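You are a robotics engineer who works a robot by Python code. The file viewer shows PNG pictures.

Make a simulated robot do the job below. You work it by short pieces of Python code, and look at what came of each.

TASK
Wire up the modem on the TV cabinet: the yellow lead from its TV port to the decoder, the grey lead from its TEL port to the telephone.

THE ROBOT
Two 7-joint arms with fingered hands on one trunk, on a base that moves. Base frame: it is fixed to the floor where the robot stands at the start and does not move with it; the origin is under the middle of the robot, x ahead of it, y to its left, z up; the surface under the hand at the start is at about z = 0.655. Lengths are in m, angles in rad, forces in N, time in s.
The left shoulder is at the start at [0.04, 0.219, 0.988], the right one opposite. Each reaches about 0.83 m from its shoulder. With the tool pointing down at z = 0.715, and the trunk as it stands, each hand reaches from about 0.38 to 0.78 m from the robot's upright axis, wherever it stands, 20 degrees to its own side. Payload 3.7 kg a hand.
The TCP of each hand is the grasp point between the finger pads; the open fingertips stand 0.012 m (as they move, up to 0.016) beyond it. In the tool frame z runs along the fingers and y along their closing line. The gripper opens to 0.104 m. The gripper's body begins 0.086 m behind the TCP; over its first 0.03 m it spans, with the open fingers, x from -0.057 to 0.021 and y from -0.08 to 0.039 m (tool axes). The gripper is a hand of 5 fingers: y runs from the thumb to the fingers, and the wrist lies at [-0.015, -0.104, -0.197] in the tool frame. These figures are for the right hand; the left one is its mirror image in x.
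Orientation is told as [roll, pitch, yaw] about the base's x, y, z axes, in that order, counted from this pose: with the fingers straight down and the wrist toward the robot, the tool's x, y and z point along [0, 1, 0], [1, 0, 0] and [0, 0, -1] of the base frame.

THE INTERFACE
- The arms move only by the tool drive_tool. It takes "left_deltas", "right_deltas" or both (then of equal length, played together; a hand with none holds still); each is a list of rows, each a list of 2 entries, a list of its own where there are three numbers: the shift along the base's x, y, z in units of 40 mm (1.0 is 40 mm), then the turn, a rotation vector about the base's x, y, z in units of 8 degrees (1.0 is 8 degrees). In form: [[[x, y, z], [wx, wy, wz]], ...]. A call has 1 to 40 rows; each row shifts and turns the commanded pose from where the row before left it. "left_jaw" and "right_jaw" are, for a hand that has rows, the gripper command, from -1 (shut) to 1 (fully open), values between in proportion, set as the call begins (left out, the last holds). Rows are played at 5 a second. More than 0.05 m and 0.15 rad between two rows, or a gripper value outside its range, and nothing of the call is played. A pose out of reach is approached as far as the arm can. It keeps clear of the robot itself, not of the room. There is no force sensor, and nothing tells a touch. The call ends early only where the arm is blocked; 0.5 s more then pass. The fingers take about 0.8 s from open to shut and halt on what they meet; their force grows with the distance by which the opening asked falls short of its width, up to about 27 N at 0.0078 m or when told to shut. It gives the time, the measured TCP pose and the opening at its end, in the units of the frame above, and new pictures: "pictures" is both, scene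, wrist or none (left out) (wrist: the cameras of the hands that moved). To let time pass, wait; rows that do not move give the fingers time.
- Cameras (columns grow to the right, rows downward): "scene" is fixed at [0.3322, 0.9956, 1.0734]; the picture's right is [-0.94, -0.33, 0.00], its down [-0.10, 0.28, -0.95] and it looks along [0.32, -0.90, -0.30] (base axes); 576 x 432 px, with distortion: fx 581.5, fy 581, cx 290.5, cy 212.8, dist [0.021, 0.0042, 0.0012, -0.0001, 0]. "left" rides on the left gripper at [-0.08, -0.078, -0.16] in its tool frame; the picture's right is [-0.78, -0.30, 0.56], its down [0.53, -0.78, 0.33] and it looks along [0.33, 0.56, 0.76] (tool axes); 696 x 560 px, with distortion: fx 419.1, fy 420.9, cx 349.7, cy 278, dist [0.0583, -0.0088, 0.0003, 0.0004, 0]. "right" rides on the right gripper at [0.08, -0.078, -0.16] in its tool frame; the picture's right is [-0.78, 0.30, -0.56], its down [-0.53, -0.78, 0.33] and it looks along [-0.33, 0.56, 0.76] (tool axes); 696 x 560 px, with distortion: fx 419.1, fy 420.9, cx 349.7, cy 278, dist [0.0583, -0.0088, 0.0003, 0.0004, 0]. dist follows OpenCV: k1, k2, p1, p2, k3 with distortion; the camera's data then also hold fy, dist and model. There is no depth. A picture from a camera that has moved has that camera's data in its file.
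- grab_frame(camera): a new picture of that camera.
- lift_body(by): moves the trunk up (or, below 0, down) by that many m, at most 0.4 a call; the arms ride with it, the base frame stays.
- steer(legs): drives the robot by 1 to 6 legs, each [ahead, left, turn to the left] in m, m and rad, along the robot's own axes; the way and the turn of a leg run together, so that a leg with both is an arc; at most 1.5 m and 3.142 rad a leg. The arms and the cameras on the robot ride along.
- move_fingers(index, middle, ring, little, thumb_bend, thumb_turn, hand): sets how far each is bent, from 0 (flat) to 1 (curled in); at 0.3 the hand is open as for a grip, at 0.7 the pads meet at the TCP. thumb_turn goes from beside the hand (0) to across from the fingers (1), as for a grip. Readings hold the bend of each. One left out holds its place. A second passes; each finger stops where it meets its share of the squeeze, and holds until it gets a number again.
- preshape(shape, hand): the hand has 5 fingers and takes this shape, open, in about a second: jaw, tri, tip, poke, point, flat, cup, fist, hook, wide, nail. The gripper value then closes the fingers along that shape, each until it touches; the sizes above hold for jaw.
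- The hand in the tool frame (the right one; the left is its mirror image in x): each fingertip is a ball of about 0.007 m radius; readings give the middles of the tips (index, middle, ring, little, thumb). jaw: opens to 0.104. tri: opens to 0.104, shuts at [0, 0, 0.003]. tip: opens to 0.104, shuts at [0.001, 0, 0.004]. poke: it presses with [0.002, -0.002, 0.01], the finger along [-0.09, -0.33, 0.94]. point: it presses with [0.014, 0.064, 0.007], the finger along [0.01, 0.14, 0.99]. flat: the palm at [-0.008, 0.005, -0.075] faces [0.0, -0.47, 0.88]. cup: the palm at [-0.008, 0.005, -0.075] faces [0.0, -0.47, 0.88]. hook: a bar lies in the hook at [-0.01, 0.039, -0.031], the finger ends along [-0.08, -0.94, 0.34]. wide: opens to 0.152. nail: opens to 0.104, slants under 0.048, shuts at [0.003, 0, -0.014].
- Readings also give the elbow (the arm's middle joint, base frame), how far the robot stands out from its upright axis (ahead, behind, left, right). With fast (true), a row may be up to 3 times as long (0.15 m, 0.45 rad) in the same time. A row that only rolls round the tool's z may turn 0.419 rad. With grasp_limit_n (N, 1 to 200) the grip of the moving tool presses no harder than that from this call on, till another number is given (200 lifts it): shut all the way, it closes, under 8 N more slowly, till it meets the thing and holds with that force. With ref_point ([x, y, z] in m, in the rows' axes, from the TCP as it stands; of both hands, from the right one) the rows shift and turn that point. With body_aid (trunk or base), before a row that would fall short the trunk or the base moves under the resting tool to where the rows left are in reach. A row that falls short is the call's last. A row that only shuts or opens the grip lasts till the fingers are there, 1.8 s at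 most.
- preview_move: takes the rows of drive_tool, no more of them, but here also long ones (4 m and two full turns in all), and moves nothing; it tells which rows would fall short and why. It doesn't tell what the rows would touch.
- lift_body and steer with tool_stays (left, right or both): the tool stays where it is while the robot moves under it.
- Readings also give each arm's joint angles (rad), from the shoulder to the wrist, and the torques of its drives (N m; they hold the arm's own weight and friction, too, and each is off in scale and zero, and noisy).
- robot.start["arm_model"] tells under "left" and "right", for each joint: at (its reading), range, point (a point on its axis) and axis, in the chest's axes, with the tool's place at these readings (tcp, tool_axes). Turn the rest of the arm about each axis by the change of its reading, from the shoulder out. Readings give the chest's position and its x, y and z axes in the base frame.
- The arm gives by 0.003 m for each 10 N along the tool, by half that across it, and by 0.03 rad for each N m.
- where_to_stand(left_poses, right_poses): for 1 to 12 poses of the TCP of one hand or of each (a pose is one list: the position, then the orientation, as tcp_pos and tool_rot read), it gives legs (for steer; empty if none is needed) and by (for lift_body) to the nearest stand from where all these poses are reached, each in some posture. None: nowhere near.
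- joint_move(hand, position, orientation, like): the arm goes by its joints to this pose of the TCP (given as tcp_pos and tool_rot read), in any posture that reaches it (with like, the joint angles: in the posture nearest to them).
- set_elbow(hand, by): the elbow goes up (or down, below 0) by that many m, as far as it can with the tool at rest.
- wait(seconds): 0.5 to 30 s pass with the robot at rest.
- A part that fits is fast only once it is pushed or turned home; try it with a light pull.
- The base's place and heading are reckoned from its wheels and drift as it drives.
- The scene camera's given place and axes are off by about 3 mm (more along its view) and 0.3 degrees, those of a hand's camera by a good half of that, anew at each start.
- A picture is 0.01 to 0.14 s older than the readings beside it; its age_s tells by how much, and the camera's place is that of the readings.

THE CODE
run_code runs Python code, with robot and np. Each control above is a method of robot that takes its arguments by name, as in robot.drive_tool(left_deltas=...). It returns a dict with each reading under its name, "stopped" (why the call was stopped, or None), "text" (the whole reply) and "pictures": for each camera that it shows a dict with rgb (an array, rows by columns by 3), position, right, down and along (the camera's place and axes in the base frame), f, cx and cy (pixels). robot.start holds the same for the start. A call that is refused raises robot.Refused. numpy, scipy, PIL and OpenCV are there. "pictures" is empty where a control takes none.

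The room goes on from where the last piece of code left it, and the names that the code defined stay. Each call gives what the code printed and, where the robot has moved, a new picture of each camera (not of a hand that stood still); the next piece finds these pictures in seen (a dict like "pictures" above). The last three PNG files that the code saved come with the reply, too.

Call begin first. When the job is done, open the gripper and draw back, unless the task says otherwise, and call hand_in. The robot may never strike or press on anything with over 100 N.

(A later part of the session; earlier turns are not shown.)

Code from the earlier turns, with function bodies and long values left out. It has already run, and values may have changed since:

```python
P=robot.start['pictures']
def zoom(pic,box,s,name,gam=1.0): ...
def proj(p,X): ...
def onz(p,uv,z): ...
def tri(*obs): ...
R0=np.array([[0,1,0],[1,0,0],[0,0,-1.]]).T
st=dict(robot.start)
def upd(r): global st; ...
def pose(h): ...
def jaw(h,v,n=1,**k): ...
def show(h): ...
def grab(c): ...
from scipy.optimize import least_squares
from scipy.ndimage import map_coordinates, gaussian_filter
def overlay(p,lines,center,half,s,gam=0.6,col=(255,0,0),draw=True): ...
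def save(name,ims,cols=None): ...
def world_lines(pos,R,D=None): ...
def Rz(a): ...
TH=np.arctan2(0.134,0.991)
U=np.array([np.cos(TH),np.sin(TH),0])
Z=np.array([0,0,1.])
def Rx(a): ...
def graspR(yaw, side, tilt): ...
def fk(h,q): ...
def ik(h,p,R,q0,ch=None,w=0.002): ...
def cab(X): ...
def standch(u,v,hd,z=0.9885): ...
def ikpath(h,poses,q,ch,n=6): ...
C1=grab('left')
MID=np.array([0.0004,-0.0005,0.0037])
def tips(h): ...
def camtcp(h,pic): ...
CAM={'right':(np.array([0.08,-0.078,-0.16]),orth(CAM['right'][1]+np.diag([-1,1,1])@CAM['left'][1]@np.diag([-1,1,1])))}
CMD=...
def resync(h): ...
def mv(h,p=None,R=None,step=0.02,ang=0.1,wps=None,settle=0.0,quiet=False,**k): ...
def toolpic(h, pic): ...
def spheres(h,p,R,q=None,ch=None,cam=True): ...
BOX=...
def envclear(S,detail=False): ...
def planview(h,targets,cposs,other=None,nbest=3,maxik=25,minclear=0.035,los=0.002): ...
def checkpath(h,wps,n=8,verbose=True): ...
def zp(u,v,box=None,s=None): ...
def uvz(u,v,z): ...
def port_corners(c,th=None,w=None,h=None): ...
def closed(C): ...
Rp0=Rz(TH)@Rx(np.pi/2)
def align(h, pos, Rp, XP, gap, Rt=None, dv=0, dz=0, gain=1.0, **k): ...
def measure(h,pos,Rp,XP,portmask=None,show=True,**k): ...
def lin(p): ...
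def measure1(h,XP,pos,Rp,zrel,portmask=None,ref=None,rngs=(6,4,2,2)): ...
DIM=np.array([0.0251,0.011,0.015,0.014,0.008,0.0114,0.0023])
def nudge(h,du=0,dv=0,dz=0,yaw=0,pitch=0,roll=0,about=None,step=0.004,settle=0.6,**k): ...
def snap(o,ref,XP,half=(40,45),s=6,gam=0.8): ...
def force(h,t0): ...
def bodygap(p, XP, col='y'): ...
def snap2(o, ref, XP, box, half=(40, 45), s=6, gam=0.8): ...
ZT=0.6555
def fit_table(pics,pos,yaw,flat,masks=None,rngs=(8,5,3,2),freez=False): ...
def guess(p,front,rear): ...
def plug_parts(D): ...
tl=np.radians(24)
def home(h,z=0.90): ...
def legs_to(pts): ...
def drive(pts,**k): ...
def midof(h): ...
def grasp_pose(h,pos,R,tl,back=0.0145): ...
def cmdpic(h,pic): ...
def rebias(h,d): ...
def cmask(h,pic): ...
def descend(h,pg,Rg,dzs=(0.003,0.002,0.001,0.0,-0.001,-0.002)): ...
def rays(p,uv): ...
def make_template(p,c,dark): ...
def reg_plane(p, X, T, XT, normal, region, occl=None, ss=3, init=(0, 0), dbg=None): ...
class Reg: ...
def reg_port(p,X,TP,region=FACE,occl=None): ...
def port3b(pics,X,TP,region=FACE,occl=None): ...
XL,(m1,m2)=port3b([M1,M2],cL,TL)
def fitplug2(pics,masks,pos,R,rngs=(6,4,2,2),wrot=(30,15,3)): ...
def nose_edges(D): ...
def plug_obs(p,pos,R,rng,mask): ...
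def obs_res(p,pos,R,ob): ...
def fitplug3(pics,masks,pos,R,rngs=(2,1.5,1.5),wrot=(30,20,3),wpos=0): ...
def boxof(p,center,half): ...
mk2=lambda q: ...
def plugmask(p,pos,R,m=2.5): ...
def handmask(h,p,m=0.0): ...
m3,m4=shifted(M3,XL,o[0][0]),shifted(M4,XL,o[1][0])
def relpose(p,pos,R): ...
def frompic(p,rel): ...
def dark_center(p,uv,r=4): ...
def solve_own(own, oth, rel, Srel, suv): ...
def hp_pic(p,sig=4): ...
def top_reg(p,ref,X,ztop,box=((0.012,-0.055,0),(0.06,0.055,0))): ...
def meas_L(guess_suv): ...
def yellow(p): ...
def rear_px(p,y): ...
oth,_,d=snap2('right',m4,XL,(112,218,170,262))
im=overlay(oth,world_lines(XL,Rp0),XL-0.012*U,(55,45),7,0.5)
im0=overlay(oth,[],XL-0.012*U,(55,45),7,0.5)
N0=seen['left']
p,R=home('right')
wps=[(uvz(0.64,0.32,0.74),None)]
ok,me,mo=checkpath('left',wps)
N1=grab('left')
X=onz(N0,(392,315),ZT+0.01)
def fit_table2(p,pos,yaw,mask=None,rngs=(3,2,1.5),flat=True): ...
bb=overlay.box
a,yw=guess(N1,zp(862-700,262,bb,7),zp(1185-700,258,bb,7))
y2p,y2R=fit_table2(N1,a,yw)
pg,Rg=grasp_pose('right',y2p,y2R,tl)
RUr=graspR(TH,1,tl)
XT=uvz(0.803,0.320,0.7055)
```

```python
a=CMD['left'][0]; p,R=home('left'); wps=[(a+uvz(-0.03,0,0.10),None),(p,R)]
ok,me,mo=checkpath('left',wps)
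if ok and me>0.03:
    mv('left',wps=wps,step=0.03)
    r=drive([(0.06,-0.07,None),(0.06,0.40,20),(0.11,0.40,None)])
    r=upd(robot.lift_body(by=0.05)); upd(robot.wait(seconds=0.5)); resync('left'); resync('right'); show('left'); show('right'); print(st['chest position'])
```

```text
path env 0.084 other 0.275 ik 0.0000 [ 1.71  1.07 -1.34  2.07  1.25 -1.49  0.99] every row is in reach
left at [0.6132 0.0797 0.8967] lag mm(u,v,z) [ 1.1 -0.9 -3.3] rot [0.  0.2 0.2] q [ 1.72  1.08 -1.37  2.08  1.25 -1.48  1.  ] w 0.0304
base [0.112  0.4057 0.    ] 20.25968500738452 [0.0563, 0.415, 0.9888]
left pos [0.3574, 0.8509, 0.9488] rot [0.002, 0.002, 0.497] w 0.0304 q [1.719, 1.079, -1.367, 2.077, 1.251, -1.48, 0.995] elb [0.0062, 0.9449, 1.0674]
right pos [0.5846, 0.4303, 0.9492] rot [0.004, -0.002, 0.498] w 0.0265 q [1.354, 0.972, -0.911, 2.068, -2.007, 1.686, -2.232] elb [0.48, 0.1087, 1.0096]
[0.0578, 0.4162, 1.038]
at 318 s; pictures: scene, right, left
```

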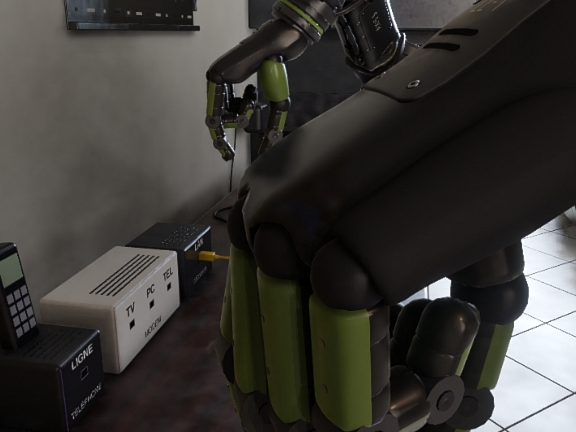

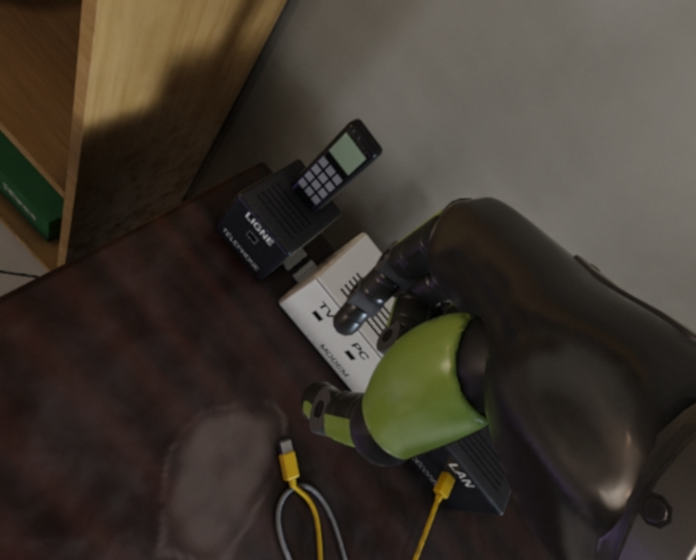

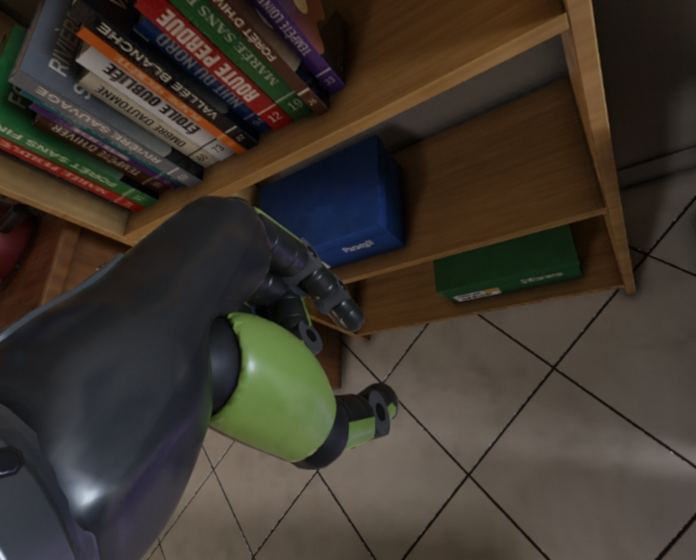

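```python
pic=seen['right']; a,yw=guess(pic,(287,454),(291,478)); print(cab(a),np.degrees(yw-TH), cab(onz(pic,(318,316),0.7055)))
tl=np.radians(25)
y2p=np.array([a[0],a[1],0.661]); y2R=Rz(TH+np.radians(60))@Rx(np.pi/2)
def auto_plug(p,pos,R,mask,span=0.008):
    # coarse search on colour, then the edge fit
    yw=np.arctan2(R[1,0],R[0,0]); im=lin(p).sum(2); best=None; B=plug_parts(DIM)[0]
    gx=np.array([[x,y,0.0055] for x in np.linspace(-0.023,-0.002,8) for y in(-0.005,0,0.005)])
    gn=np.array([[x,y,0.004] for x in np.linspace(0.002,0.010,4) for y in(-0.004,0,0.004)])
    go_=np.array([[x,y,0.004] for x in np.linspace(-0.022,0.012,10) for y in(-0.013,0.013)]+[[0.018,y,0.002] for y in(-0.004,0,0.004)]+[[-0.028,y,0.004] for y in(-0.007,0.007)]+[[x,y,0.004] for x in(0.003,0.008) for y in(-0.009,0.009)])
    for dx in np.arange(-span,span+1e-6,0.001):
        for dy in np.arange(-span,span+1e-6,0.001):
            for da in(-0.15,-0.075,0,0.075,0.15):
                Rr=Rz(yw+da); c=pos+[dx,dy,0]; uv=proj(p,np.vstack([gx,go_])@Rr.T+c); v=map_coordinates(im,[uv[:,1],uv[:,0]],order=1,mode='nearest')
                sc=np.minimum(v[:len(gx)],0.9).mean()-np.minimum(v[len(gx):],0.9).mean()
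                if best is None or sc>best[0]: best=(sc,c,yw+da)
    return fit_table2(p,best[1],best[2],mask)
r=jaw('right',-0.42,n=2); print(r['right_width'])
pg,Rg=grasp_pose('right',y2p,y2R,tl)
wps=[(pg+0.10*Z,Rg),(pg+0.03*Z,Rg)]
ok,me,mo=checkpath('right',wps); print(envclear(spheres('right',pg,Rg),True))
if ok:
    lags=[]
    mv('right',wps=wps[:1],step=0.025,settle=0.6); lags.append(pose('right')[0]-CMD['right'][0])
    mv('right',wps=wps[1:],step=0.015,settle=0.6); lags.append(pose('right')[0]-CMD['right'][0]); K1=grab('right'); lags.append(camtcp('right',K1)[0]-CMD['right'][0])
    rebias('right',cab(np.mean(lags,0))*1000); k1=cmdpic('right',K1)
    y2p,y2R=auto_plug(k1,y2p,y2R,cmask('right',k1))
    save('a.png',overlay(k1,world_lines(y2p,y2R),y2p,(80,80),6))
```

```text
[0.6881 0.2404 0.6655] 57.111455282638644 [0.8019 0.3286 0.7055]
0.0296
path env 0.028 other 0.291 ik 0.0000 [ 0.62  1.29 -1.08  2.02 -2.78  1.04 -1.06] every row is in reach
{'top': -0.002, 'modem': 0.083, 'dec': 0.108, 'phone': 0.183, 'handset': 0.233, 'wall': 0.223, 'shelf': 0.376}
right at [0.6786 0.2251 0.7668] lag mm(u,v,z) [-1.8 -0.8  0.3] rot [-0.1  0.2  0. ] q [ 0.71  1.37 -0.98  2.13 -2.58  1.16 -1.17] w 0.0297
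right at [0.6782 0.2248 0.6968] lag mm(u,v,z) [-2.1 -1.1  0.3] rot [-0.1  0.2  0. ] q [ 0.59  1.29 -1.05  2.03 -2.77  1.05 -1.07] w 0.0297
n 79 med 0.23 [0.6898 0.2386 0.661 ] heading 59.7
at 324 s; pictures: scene, right, a.png
```

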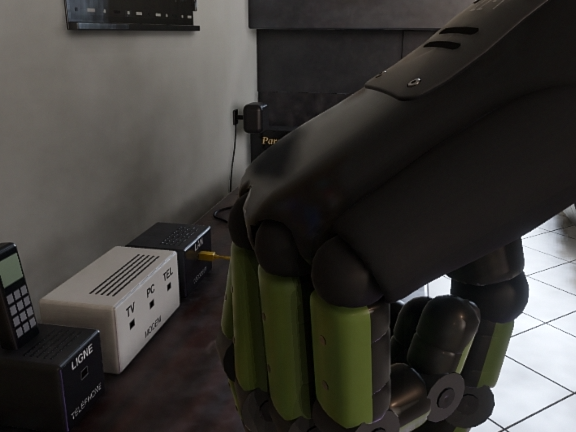

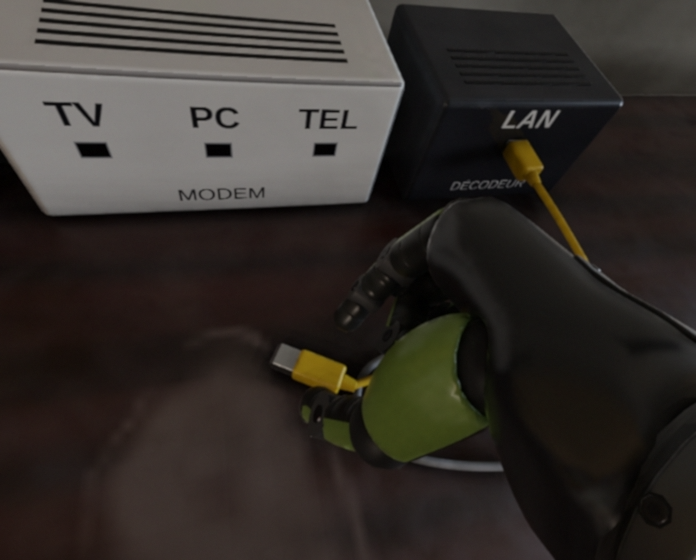

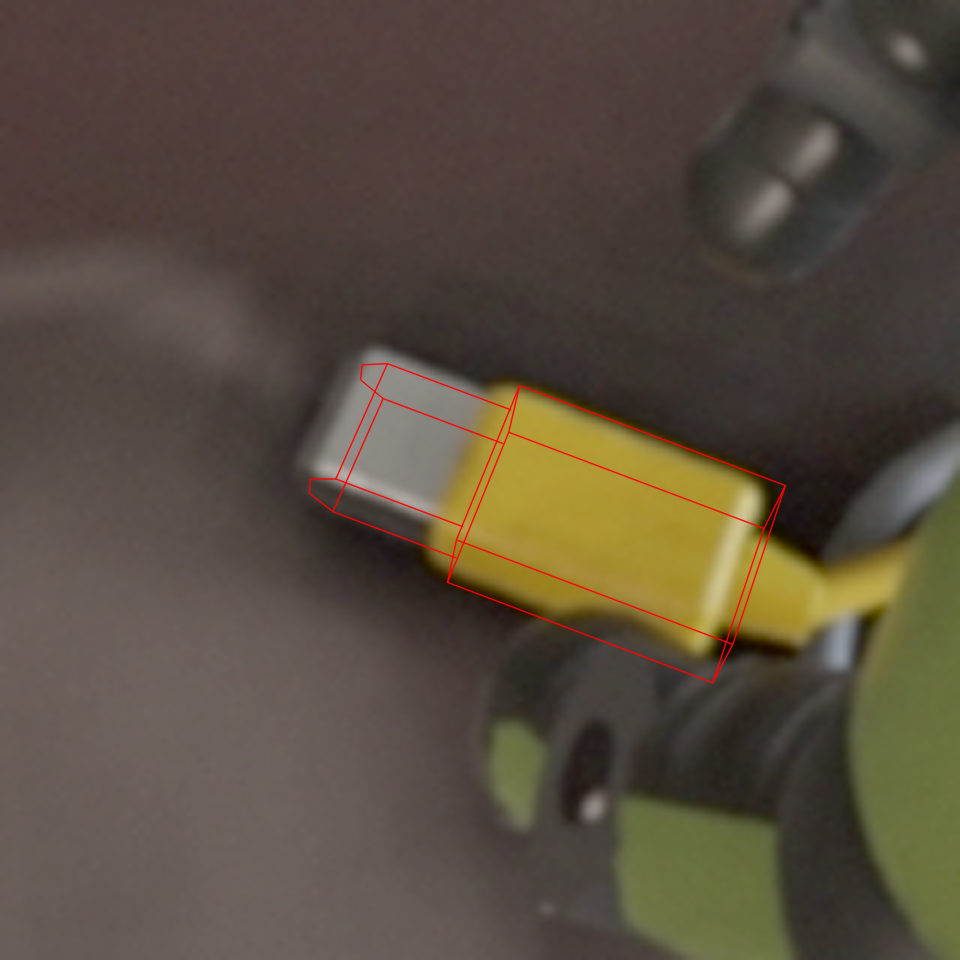

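```python
y2p,y2R=fit_table2(k1,y2p+0.002*y2R[:,0],np.arctan2(y2R[1,0],y2R[0,0]),cmask('right',k1),rngs=(1.5,1.5))
im1=overlay(k1,world_lines(y2p,y2R),y2p,(60,60),6)
TT=make_template(K1,onz(K1,(93,150),0.7055),False); print(cab(TT[1])); OFF=np.array([0.0,0.009,0])
pg,Rg=grasp_pose('right',y2p,y2R,tl,back=0.0155)
dz=descend('right',pg,Rg)
K2=cmdpic('right',grab('right'))
save('a.png',[im1,overlay(K2,world_lines(y2p,y2R),y2p-0.008*y2R[:,0],(60,60),6)])
```

```text
n 98 med 0.38 [0.6907 0.2401 0.661 ] heading 59.8
hole [13.0308  9.0446]
[0.8033 0.3291 0.7057]
right at [0.6834 0.226  0.6756] lag mm(u,v,z) [1.1 1.2 1.1] rot [-0.1  0.2  0.2] q [ 0.56  1.25 -1.06  1.97 -2.82  1.02 -1.05] w 0.0297
  dz 0.003 F [ 0.6  0.3 -0.7] z 0.6699 [0.6667 0.6675]
  dz 0.002 F [ 1.   0.3 -1.2] z 0.6686 [0.6654 0.6662]
  dz 0.001 F [ 0.4 -0.  -1.7] z 0.6682 [0.665  0.6658]
  dz 0.0 F [-1.8  0.2 -1.1] z 0.6677 [0.6652 0.6659]
  dz -0.001 F [ 0.1  1.  -4.8] z 0.6678 [0.664  0.6652]
at 332 s; pictures: scene, right, a.png
```

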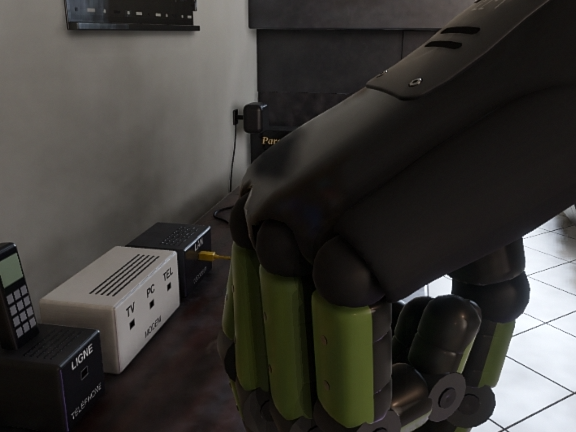

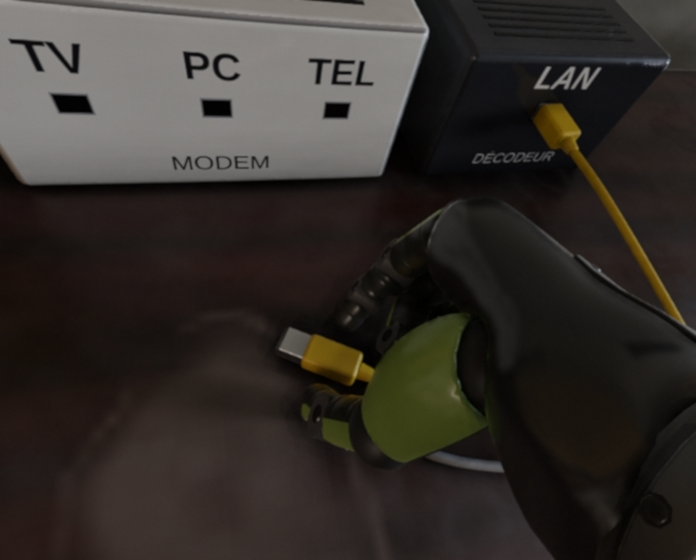

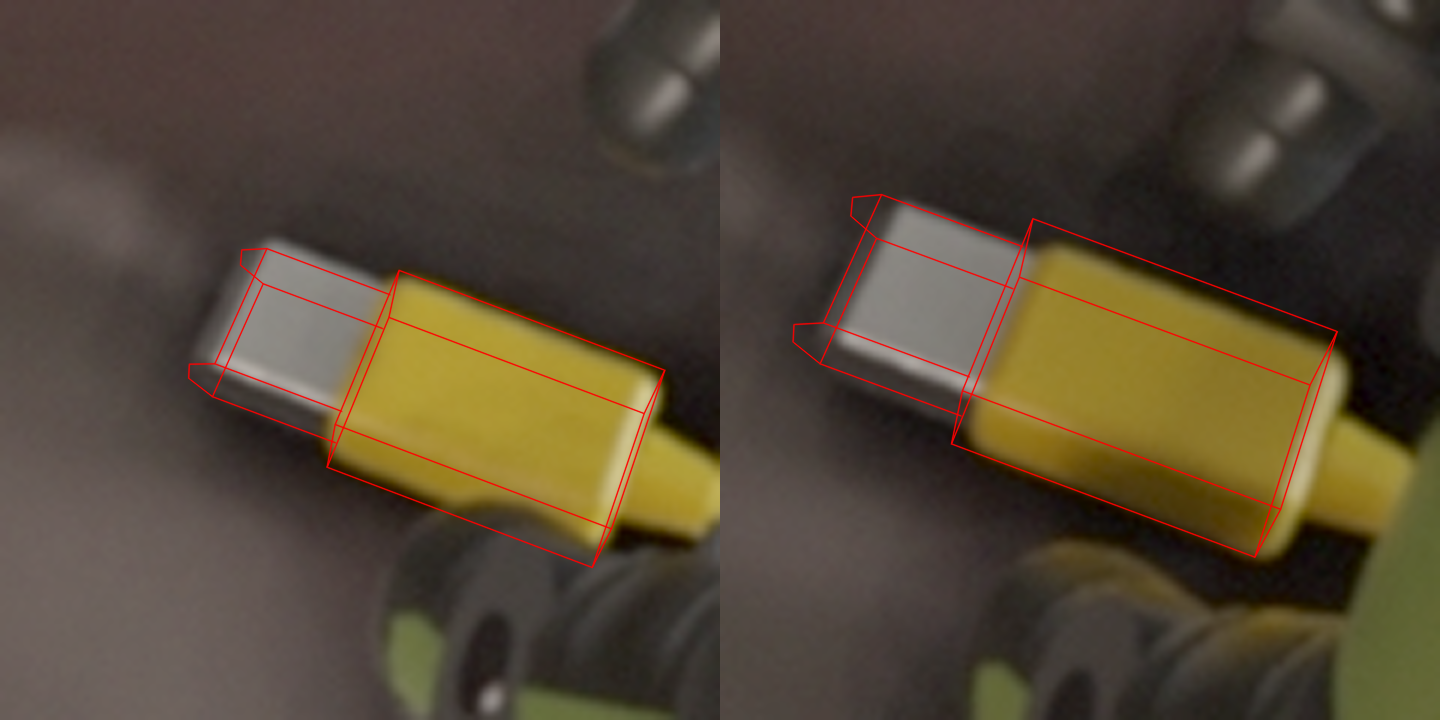

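```python
mv('right',CMD['right'][0]+0.0012*Z-0.0008*y2R[:,0],None,settle=0.5,quiet=True)
r=jaw('right',-1,n=5,grasp_limit_n=14); print(r['right_width'],r['right_fingertips'],r['right_bend'])
K3=grab('right')
mv('right',CMD['right'][0]+0.04*Z,None,step=0.007,settle=0.5); print(st['right_fingertips'])
K4=grab('right')
save('a.png',[overlay(toolpic('right',d),[],MID,(70,60),5) for d in(K3,K4)])
```

```text
0.0112 [[0.0005, 0.0109, 0.004], [-0.0084, -0.0035, -0.0539], [-0.0243, -0.0069, -0.0618], [-0.0357, -0.0071, -0.0677], [0.0002, -0.0137, 0.0034]] [0.66, 0.98, 1.0, 1.0, 0.65, 1.0]
right at [0.6825 0.2259 0.7067] lag mm(u,v,z) [0.5 1.8 0. ] rot [-0.2  0.1  0.2] q [ 0.61  1.29 -1.03  2.03 -2.74  1.06 -1.1 ] w 0.0099
[[0.0006, 0.0091, 0.0044], [-0.0086, -0.0035, -0.0591], [-0.0252, -0.0051, -0.0651], [-0.0374, -0.0057, -0.07], [0.0013, -0.0114, 0.0021]]
at 337 s; pictures: scene, right, a.png
```

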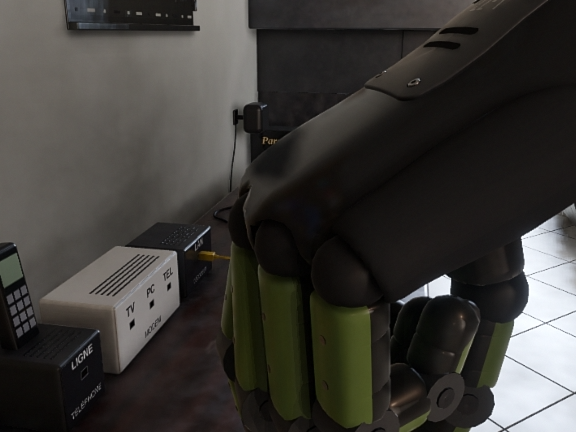

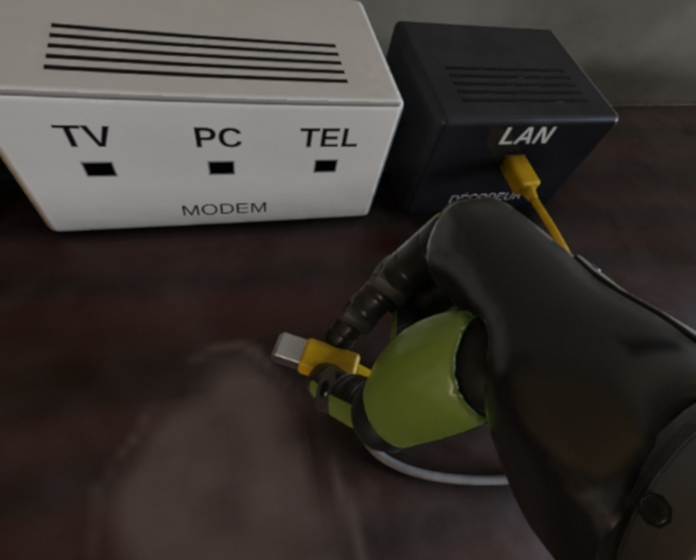

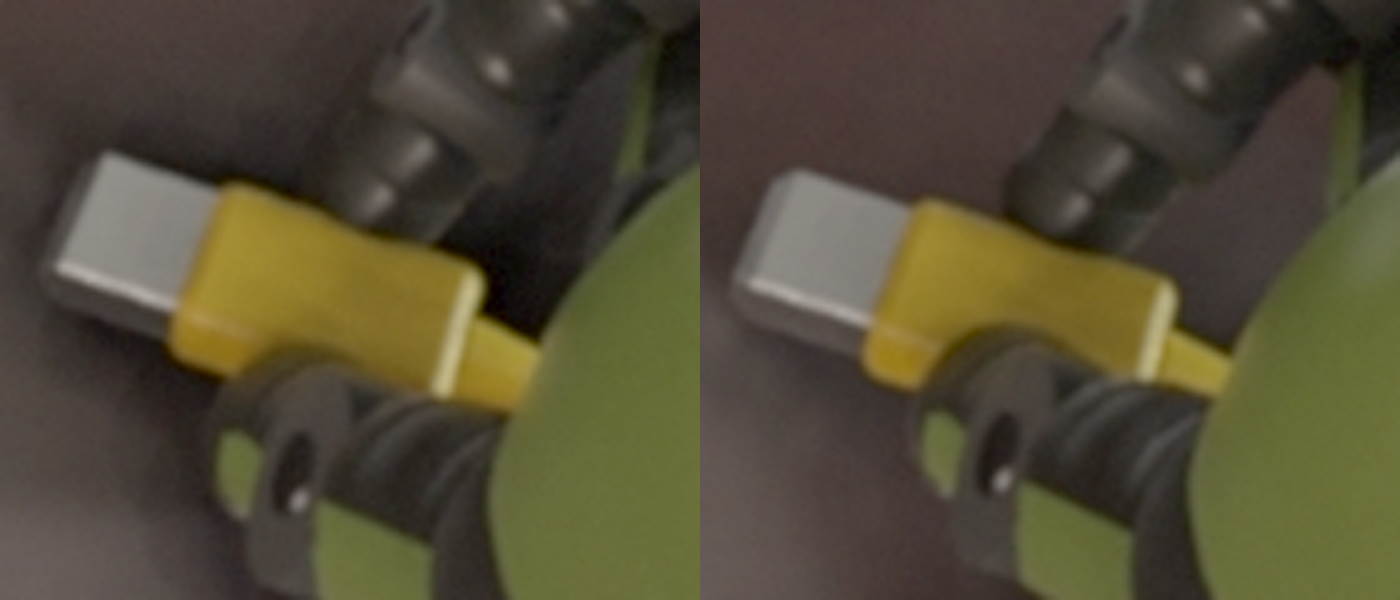

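```python
mv('right',CMD['right'][0]-0.036*Z,None,step=0.008,settle=0.3); print(st['right_fingertips'])
K5=grab('right')
r=jaw('right',-0.42,n=3); mv('right',CMD['right'][0]+0.012*Z,None,settle=0.6)
K6=grab('right')
save('a.png',[overlay(toolpic('right',d),[],MID,(70,60),5) for d in(K5,K6)])
```

```text
Traceback (most recent call last):
  File "code86", line 2, in <module>
    mv('right',CMD['right'][0]-0.036*Z,None,step=0.008,settle=0.3); print(st['right_fingertips'])
    ~~^^^^^^^^^^^^^^^^^^^^^^^^^^^^^^^^^^^^^^^^^^^^^^^^^^^^^^^^^^^^
  File "code24", line 19, in mv
    if settle: upd(robot.wait(seconds=settle))
                   ~~~~~~~~~~^^^^^^^^^^^^^^^^
Refused: 0.3 is not a number from 0.5 to 30
at 341 s; pictures: scene, right
```

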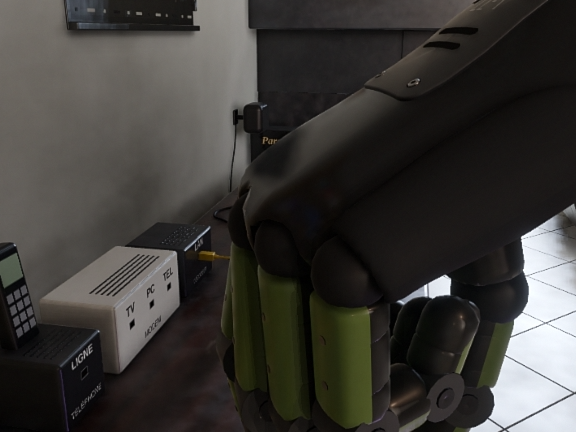

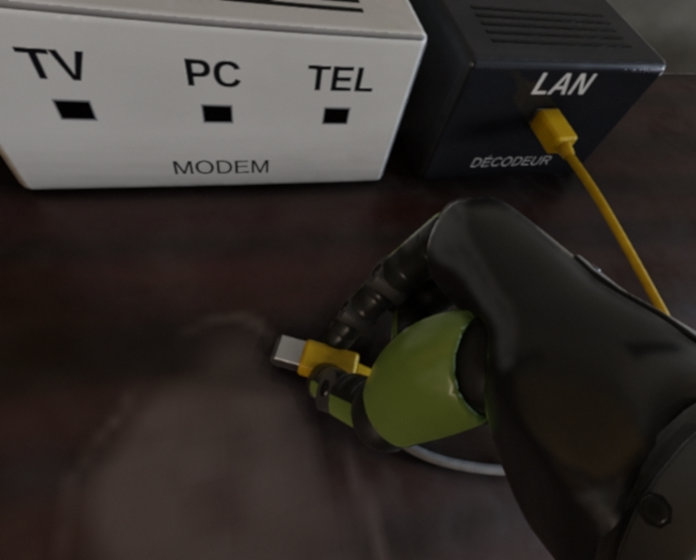

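```python
mv('right',CMD['right'][0]+0.002*Z+uvz(0.01,0.04,0),None,step=0.006,settle=0.5); print(st['right_fingertips'])
mv('right',CMD['right'][0]-0.002*Z,None,settle=0.5,quiet=True)
K5=grab('right')
r=jaw('right',-0.42,n=3); mv('right',CMD['right'][0]+0.012*Z,None,settle=0.6)
K6=grab('right')
save('a.png',[overlay(toolpic('right',d),[],MID,(70,60),5) for d in(K5,K6)])
```

```text
right at [0.6931 0.266  0.6733] lag mm(u,v,z) [1.1 2.  0.6] rot [-0.2  0.1  0.2] q [ 0.63  1.12 -1.09  1.92 -2.83  1.11 -1.08] w 0.0074
[[0.001, 0.0104, 0.0032], [-0.0089, -0.0019, -0.0586], [-0.0245, -0.0039, -0.0663], [-0.0374, -0.0057, -0.07], [0.0016, -0.0112, 0.003]]
right at [0.6912 0.2656 0.6834] lag mm(u,v,z) [-0.8  1.5  0.7] rot [-0.2  0.1  0.2] q [ 0.64  1.13 -1.08  1.94 -2.81  1.12 -1.09] w 0.0329
at 351 s; pictures: scene, right, a.png
```

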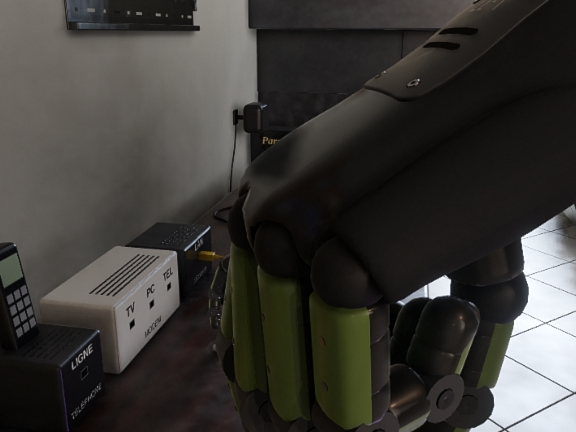

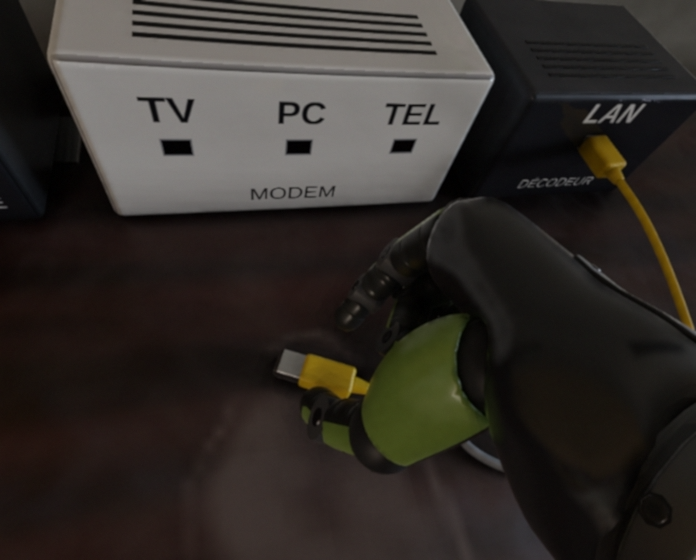

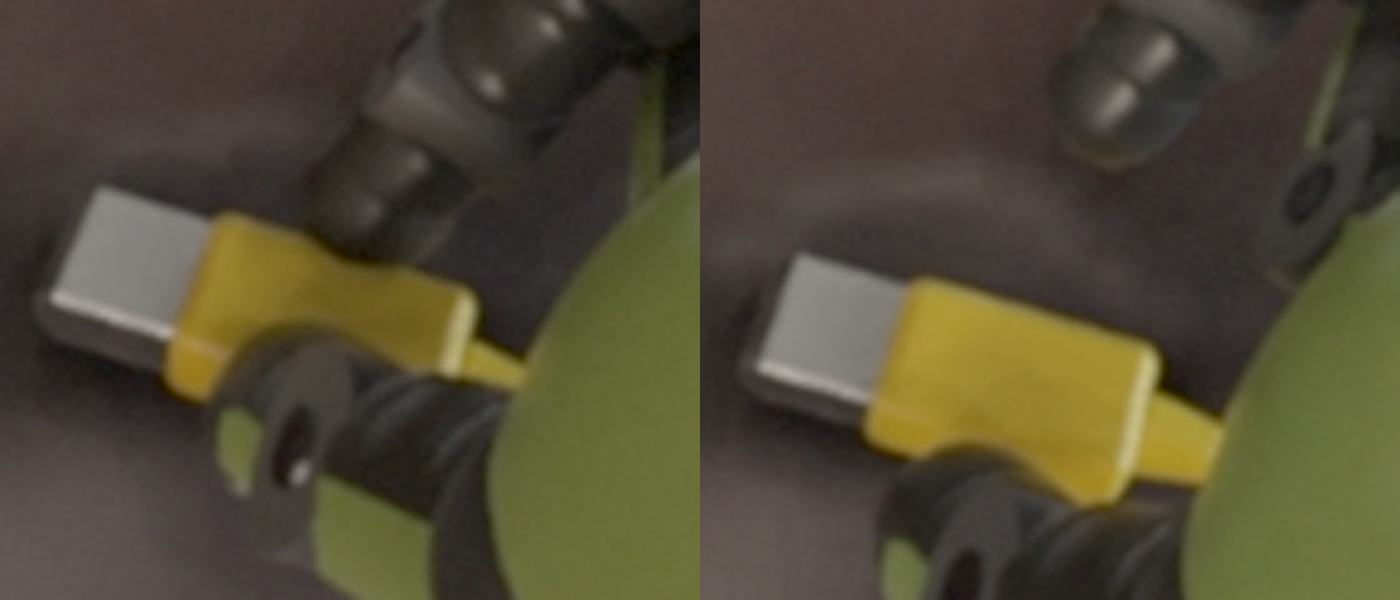

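```python
rebias('right',(0.3,1.6,0.5))
k1=cmdpic('right',K6); bb=boxof(toolpic('right',K6),MID,(70,60))
a,yw=guess(k1,zp(890-700,335,bb,5),zp(1135-700,410,bb,5)); y2p,y2R=fit_table2(k1,a,yw,cmask('right',k1),rngs=(2,1.5))
im1=overlay(k1,world_lines(y2p,y2R),y2p,(60,60),6)
tl=np.radians(23)
pg,Rg=grasp_pose('right',y2p,y2R,tl,back=0.0155)
def descend(h,pg,Rg,dzs=(0.003,0.002,0.001,0.0,-0.001,-0.002,-0.003,-0.004),lim=-5.5):
    mv(h,pg+0.008*Z,Rg,step=0.006,settle=0.5); mv(h,pg+0.005*Z,Rg,settle=0.5,quiet=True); t0=np.array(st[h+'_joint torques'])
    for dz in dzs:
        mv(h,pg+dz*Z,Rg,settle=0.5,quiet=True); F=force(h,t0); print('  dz',dz,'F',F,'z',st[h+'_tcp_pos'][2],tips(h)[[0,4],2])
        if F[2]<lim: break
    return t0
mv('right',pg+0.012*Z,Rg,settle=0.5,quiet=True); r=jaw('right',-0.55,n=2); print(r['right_width'])
t0=descend('right',pg,Rg)
K2=cmdpic('right',grab('right'))
save('a.png',[im1,overlay(K2,world_lines(y2p,y2R),y2p-0.008*y2R[:,0],(60,60),6)])
```

```text
n 82 med 0.32 [0.6967 0.2806 0.661 ] heading 62.7
0.0207
right at [0.6902 0.2647 0.6748] lag mm(u,v,z) [ 1.  -0.2  0.3] rot [-0.  -0.2 -0.1] q [ 0.64  1.13 -1.09  1.93 -2.8   1.1  -1.14] w 0.0206
  dz 0.003 F [-0.1  0.3  0.1] z 0.6697 [0.6666 0.6668]
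  dz 0.002 F [-0.2 -0.   0.3] z 0.6681 [0.665  0.6652]
  dz 0.001 F [-0.   0.2 -1.2] z 0.6671 [0.664  0.6642]
  dz 0.0 F [-0.5  0.1 -2.6] z 0.6668 [0.6643 0.6646]
  dz -0.001 F [ 1.9  0.7 -6.9] z 0.6671 [0.6628 0.664 ]
at 360 s; pictures: scene, right, a.png
```

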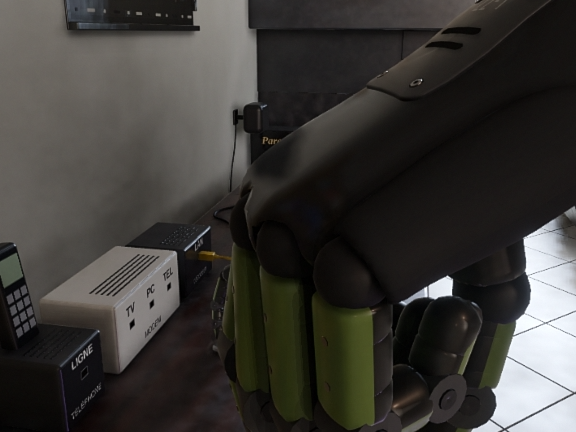

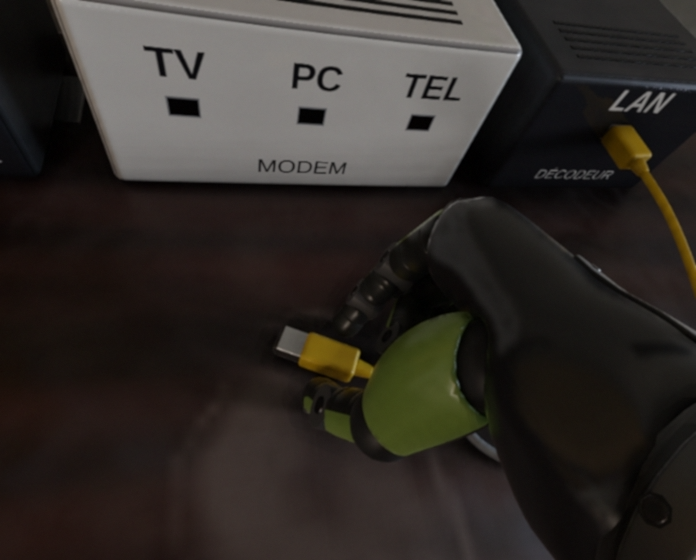

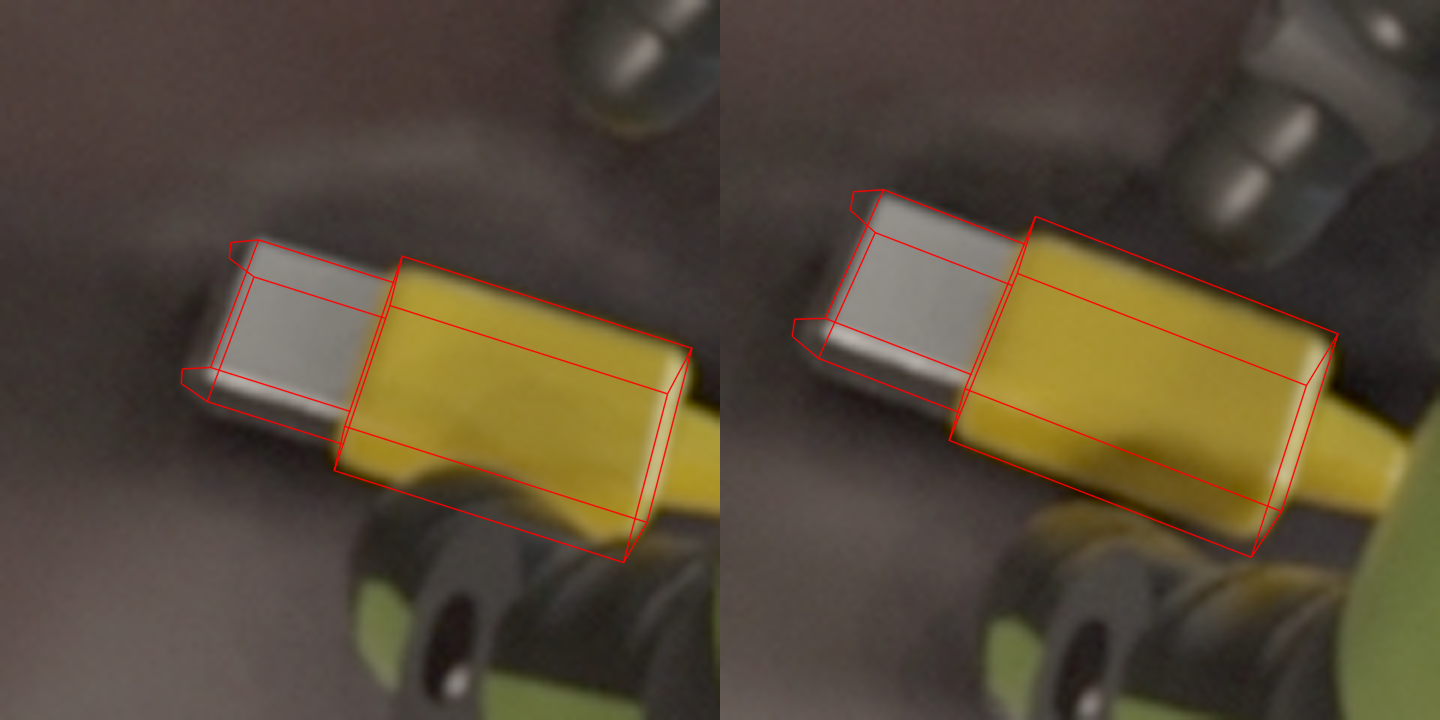

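```python
def tipd(h): F=np.array(st[h+'_fingertips']); return round(np.linalg.norm(F[0]-F[4])*1000,1),F[0],F[4]
r=jaw('right',-1,n=5,grasp_limit_n=12); print(tipd('right'),force('right',t0))
K3=grab('right')
mv('right',CMD['right'][0]+0.012*Z,None,step=0.003,settle=0.5); print(tipd('right'))
K4=grab('right'); upd(robot.wait(seconds=4)); print(tipd('right')); K5=grab('right')
save('a.png',[overlay(toolpic('right',d),[],MID,(55,50),5) for d in(K3,K4,K5)])
```

```text
(np.float64(24.0), array([0.0014, 0.0114, 0.0046]), array([ 0.0024, -0.0125,  0.0031])) [ 3.1  0.2 -5.8]
right at [0.6882 0.2649 0.6763] lag mm(u,v,z) [-1.  -0.1 -1.2] rot [-0.  -0.  -0.1] q [ 0.64  1.13 -1.09  1.94 -2.8   1.11 -1.14] w 0.0065
(np.float64(24.6), array([0.0012, 0.0119, 0.0044]), array([ 0.0009, -0.0127,  0.0034]))
(np.float64(24.5), array([0.0013, 0.0117, 0.005 ]), array([ 0.0009, -0.0127,  0.0034]))
at 368 s; pictures: scene, right, a.png
```

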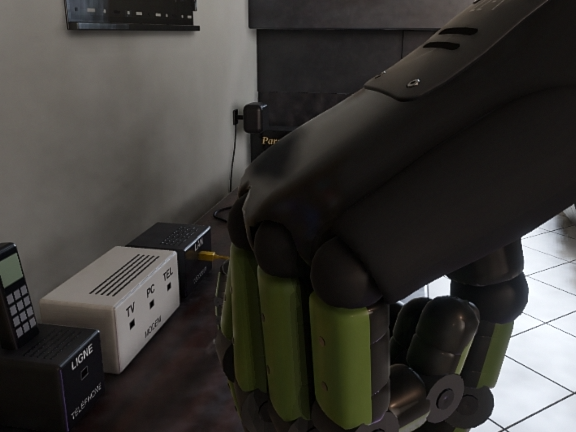

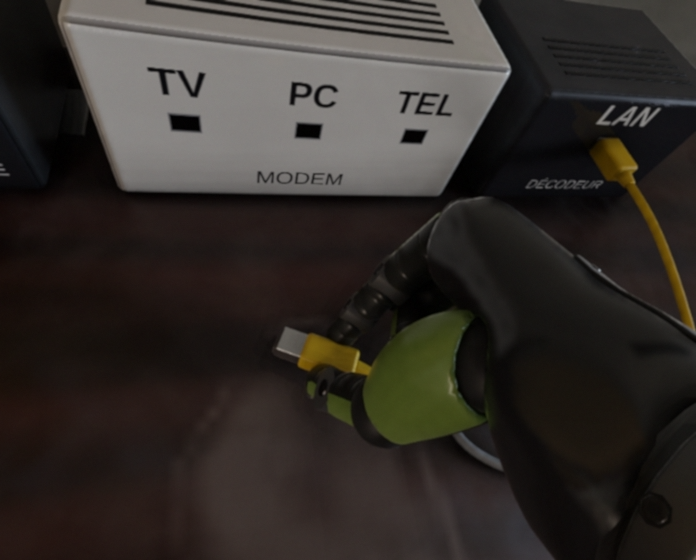

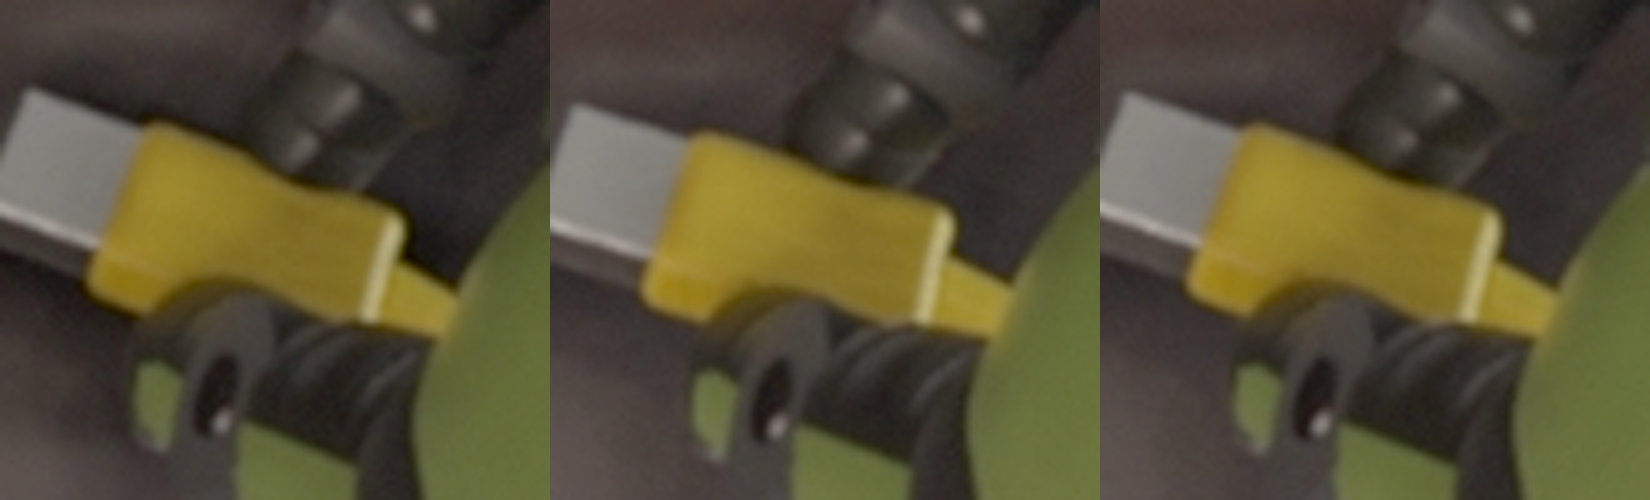

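```python
XT=uvz(0.8033,0.3291,0.7057); RUr=graspR(TH,1,tl)
pIR=XT-0.0155*U+0.003*Z-RUr@midof('right')
wps=[(CMD['right'][0]+0.04*Z,None),(pIR-0.055*U+0.005*Z,RUr),(pIR-0.05*U,RUr)]
ok,me,mo=checkpath('right',wps)
qI,e=ik('right',pIR,RUr,np.array([1.3,0.47,-1.5,1.15,-2.4,1.8,-0.44])); print(qI,e,envclear(spheres('right',pIR,RUr,qI),True))
if ok and mo>0.05:
    mv('right',wps=wps,step=0.008,ang=0.06,settle=1); print(tipd('right'))
    vs=planview('left',[XT-0.006*U],[uvz(u,v,z) for u,v,z in[(0.68,0.56,0.78),(0.66,0.58,0.80),(0.64,0.56,0.78),(0.68,0.60,0.80),(0.62,0.58,0.80),(0.65,0.62,0.80),(0.60,0.60,0.78)]],other=spheres('right',pIR-0.02*U,RUr,qI),nbest=8,maxik=60,minclear=0.03)
```

```text
path env 0.014 other 0.328 ik 0.0000 [ 1.09  0.51 -1.3   1.36 -2.58  1.96 -0.38] every row is in reach
[ 1.2581  0.4417 -1.5181  1.0903 -2.4202  1.7667 -0.4141] 2.526759445695478e-06 {'top': 0.043, 'modem': 0.003, 'dec': 0.145, 'phone': 0.019, 'handset': 0.027, 'wall': 0.121, 'shelf': 0.177}
right at [0.735  0.3296 0.713 ] lag mm(u,v,z) [-1.   1.   1.1] rot [0.  0.2 0.2] q [ 1.14  0.53 -1.38  1.38 -2.51  1.95 -0.33] w 0.0069
(np.float64(24.5), array([0.0013, 0.0108, 0.0043]), array([ 0.002 , -0.0137,  0.0029]))
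view [0.68 0.6  0.8 ] (0.25, -0.3) tcp [0.66 0.41 0.76] cost 2.26 [ 0.81 -0.   -0.92  0.84  1.99 -0.91  1.19] clear 0.031 0.031
view [0.62 0.58 0.8 ] (0, -0.45) tcp [0.62 0.39 0.77] cost 2.29 [ 0.59 -0.04 -0.77  0.98  2.06 -0.83  0.69] clear 0.033 0.035
view [0.65 0.62 0.8 ] (0, -0.45) tcp [0.63 0.43 0.79] cost 2.35 [ 0.71 -0.03 -0.74  0.8   2.15 -1.07  0.71] clear 0.043 0.038
view [0.6  0.6  0.78] (0.25, -0.3) tcp [0.63 0.41 0.77] cost 2.49 [ 0.61  0.16 -1.01  1.3   1.92 -0.48  1.5 ] clear 0.036 0.046
view [0.65 0.62 0.8 ] (0.3, 0) tcp [0.68 0.43 0.76] cost 2.5 [ 0.9   0.18 -1.2   1.21  1.62 -0.6   2.33] clear 0.05 0.036
view [0.62 0.58 0.8 ] (0.5, -0.3) tcp [0.62 0.39 0.76] cost 2.52 [ 0.82  0.21 -1.22  1.35  1.75 -0.58  2.04] clear 0.048 0.049
view [0.64 0.56 0.78] (0.5, -0.3) tcp [0.63 0.37 0.75] cost 2.54 [ 0.78  0.09 -1.15  1.16  1.83 -0.62  1.84] clear 0.032 0.037
view [0.6  0.6  0.78] (0.5, -0.3) tcp [0.6  0.41 0.75] cost 2.54 [ 0.73  0.26 -1.18  1.38  1.87 -0.55  1.81] clear 0.031 0.073
23 candidates
at 375 s; pictures: scene, right
```

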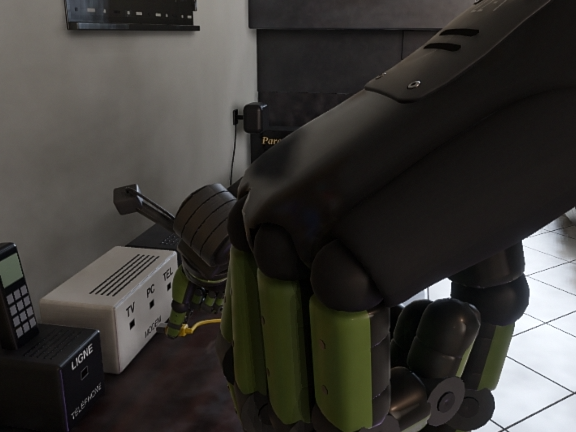

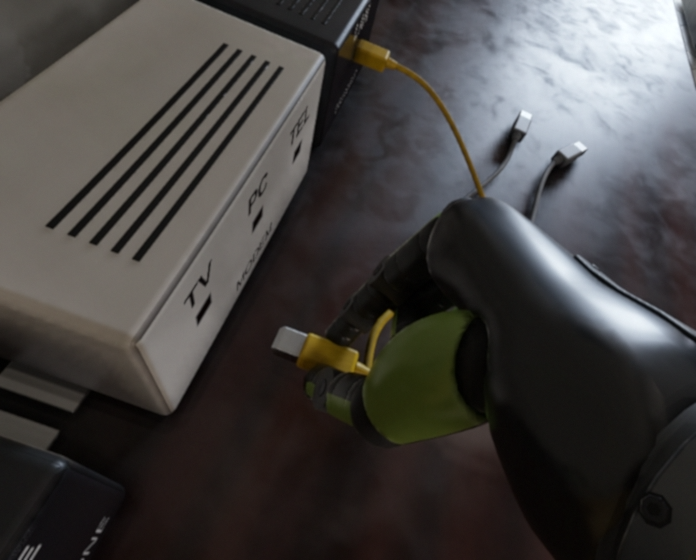

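```python
def unoff(p,off): q=dict(p); q['position']=np.array(p['position'])-uvz(*off); return q
pp=unoff(pic,(0,0.009,0))
print('top right front',[cab(a) if i==0 else a for i,a in enumerate(tri((pp,(381,151)),(P['scene'],(15,244))))])
print('top left front',[cab(a) if i==0 else a for i,a in enumerate(tri((pp,(355,121)),(C1,(101,222))))],'tr',[cab(a) if i==0 else a for i,a in enumerate(tri((pp,(381,151)),(C1,(129,186))))])
print('bottom right front',[cab(a) if i==0 else a for i,a in enumerate(tri((pp,(317,209)),(P['scene'],(38,334))))])
print('cam at full insertion',cab(pIR+RUr@CAM['right'][0])-OFF)
zoom(pic,(280,100,400,230),6,'a.png',0.6); zoom(seen['scene'],(100,170,240,350),5,'b.png',0.6)
```

```text
top right front [array([0.8806, 0.4152, 0.8521]), array([0.0019, 0.0019])]
top left front [array([0.885 , 0.4543, 0.847 ]), array([0.0008, 0.0008])] tr [array([0.8955, 0.4166, 0.8435]), array([0., 0.])]
bottom right front [array([0.8678, 0.4152, 0.7428]), array([0.0014, 0.0014])]
cam at full insertion [0.7971 0.3976 0.8905]
at 375 s; pictures: a.png, b.png
```

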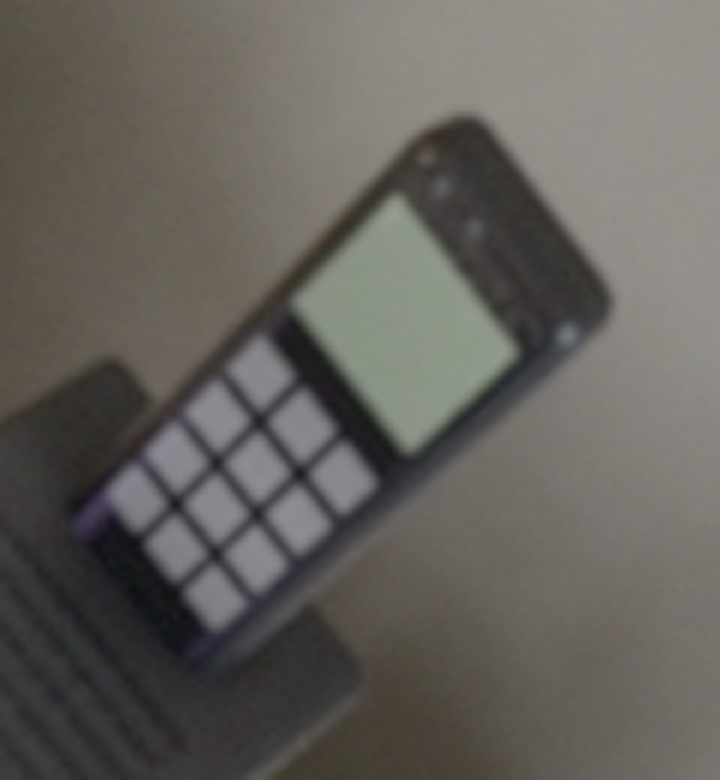

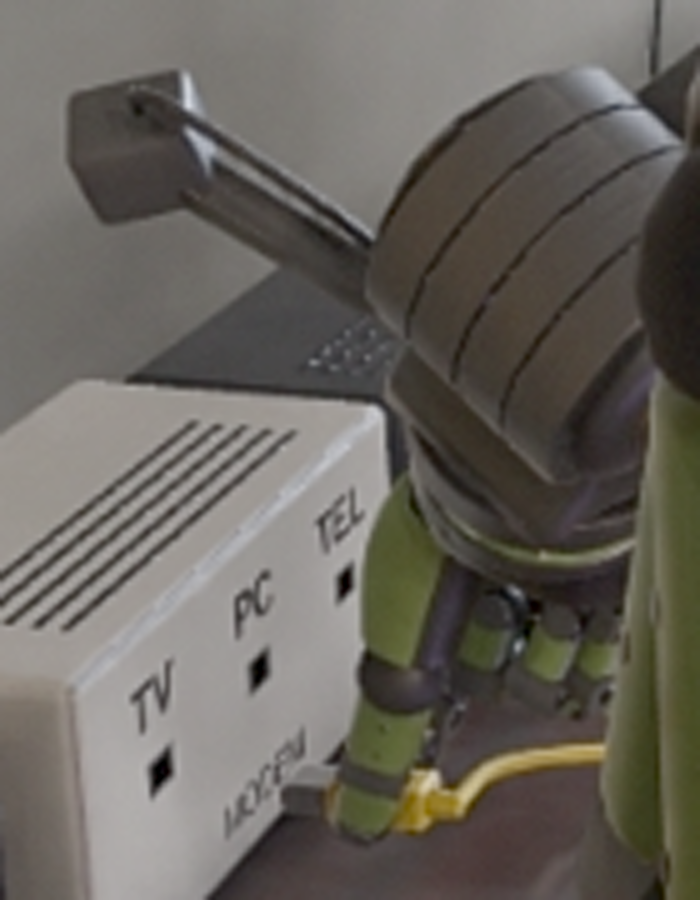

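```python
BOX['handset']=([0.862,0.41,0.74],[0.92,0.46,0.858])
Q1,Q2=grab('right'),grab('scene')
def scene_in(p): q=dict(p); q['position']=np.array(p['position'])+uvz(*OFF); return q
Q2=scene_in(Q2)
XT,(q1,q2)=port3b([Q1,Q2],XT,TT)
p_,R_=pose('right'); pos0=p_+R_@midof('right')+0.0155*U-0.003*Z
save('a.png',[overlay(q1,world_lines(pos0,Rp0)+[closed(port_corners(XT))],pos0,(45,40),9),overlay(q2,world_lines(pos0,Rp0)+[closed(port_corners(XT))],pos0,(30,30),12)[:720]])
b1,b2=boxof(q1,pos0,(45,40)),boxof(q2,pos0,(30,30))
save('b.png',[overlay(q1,[],pos0,(45,40),9),overlay(q2,[],pos0,(30,30),12)[:720]])
```

```text
port [0.7997 0.3326 0.7137] gap [0.4 0.4] match [np.float64(0.928), np.float64(0.95)]
at 375 s; pictures: a.png, b.png
```

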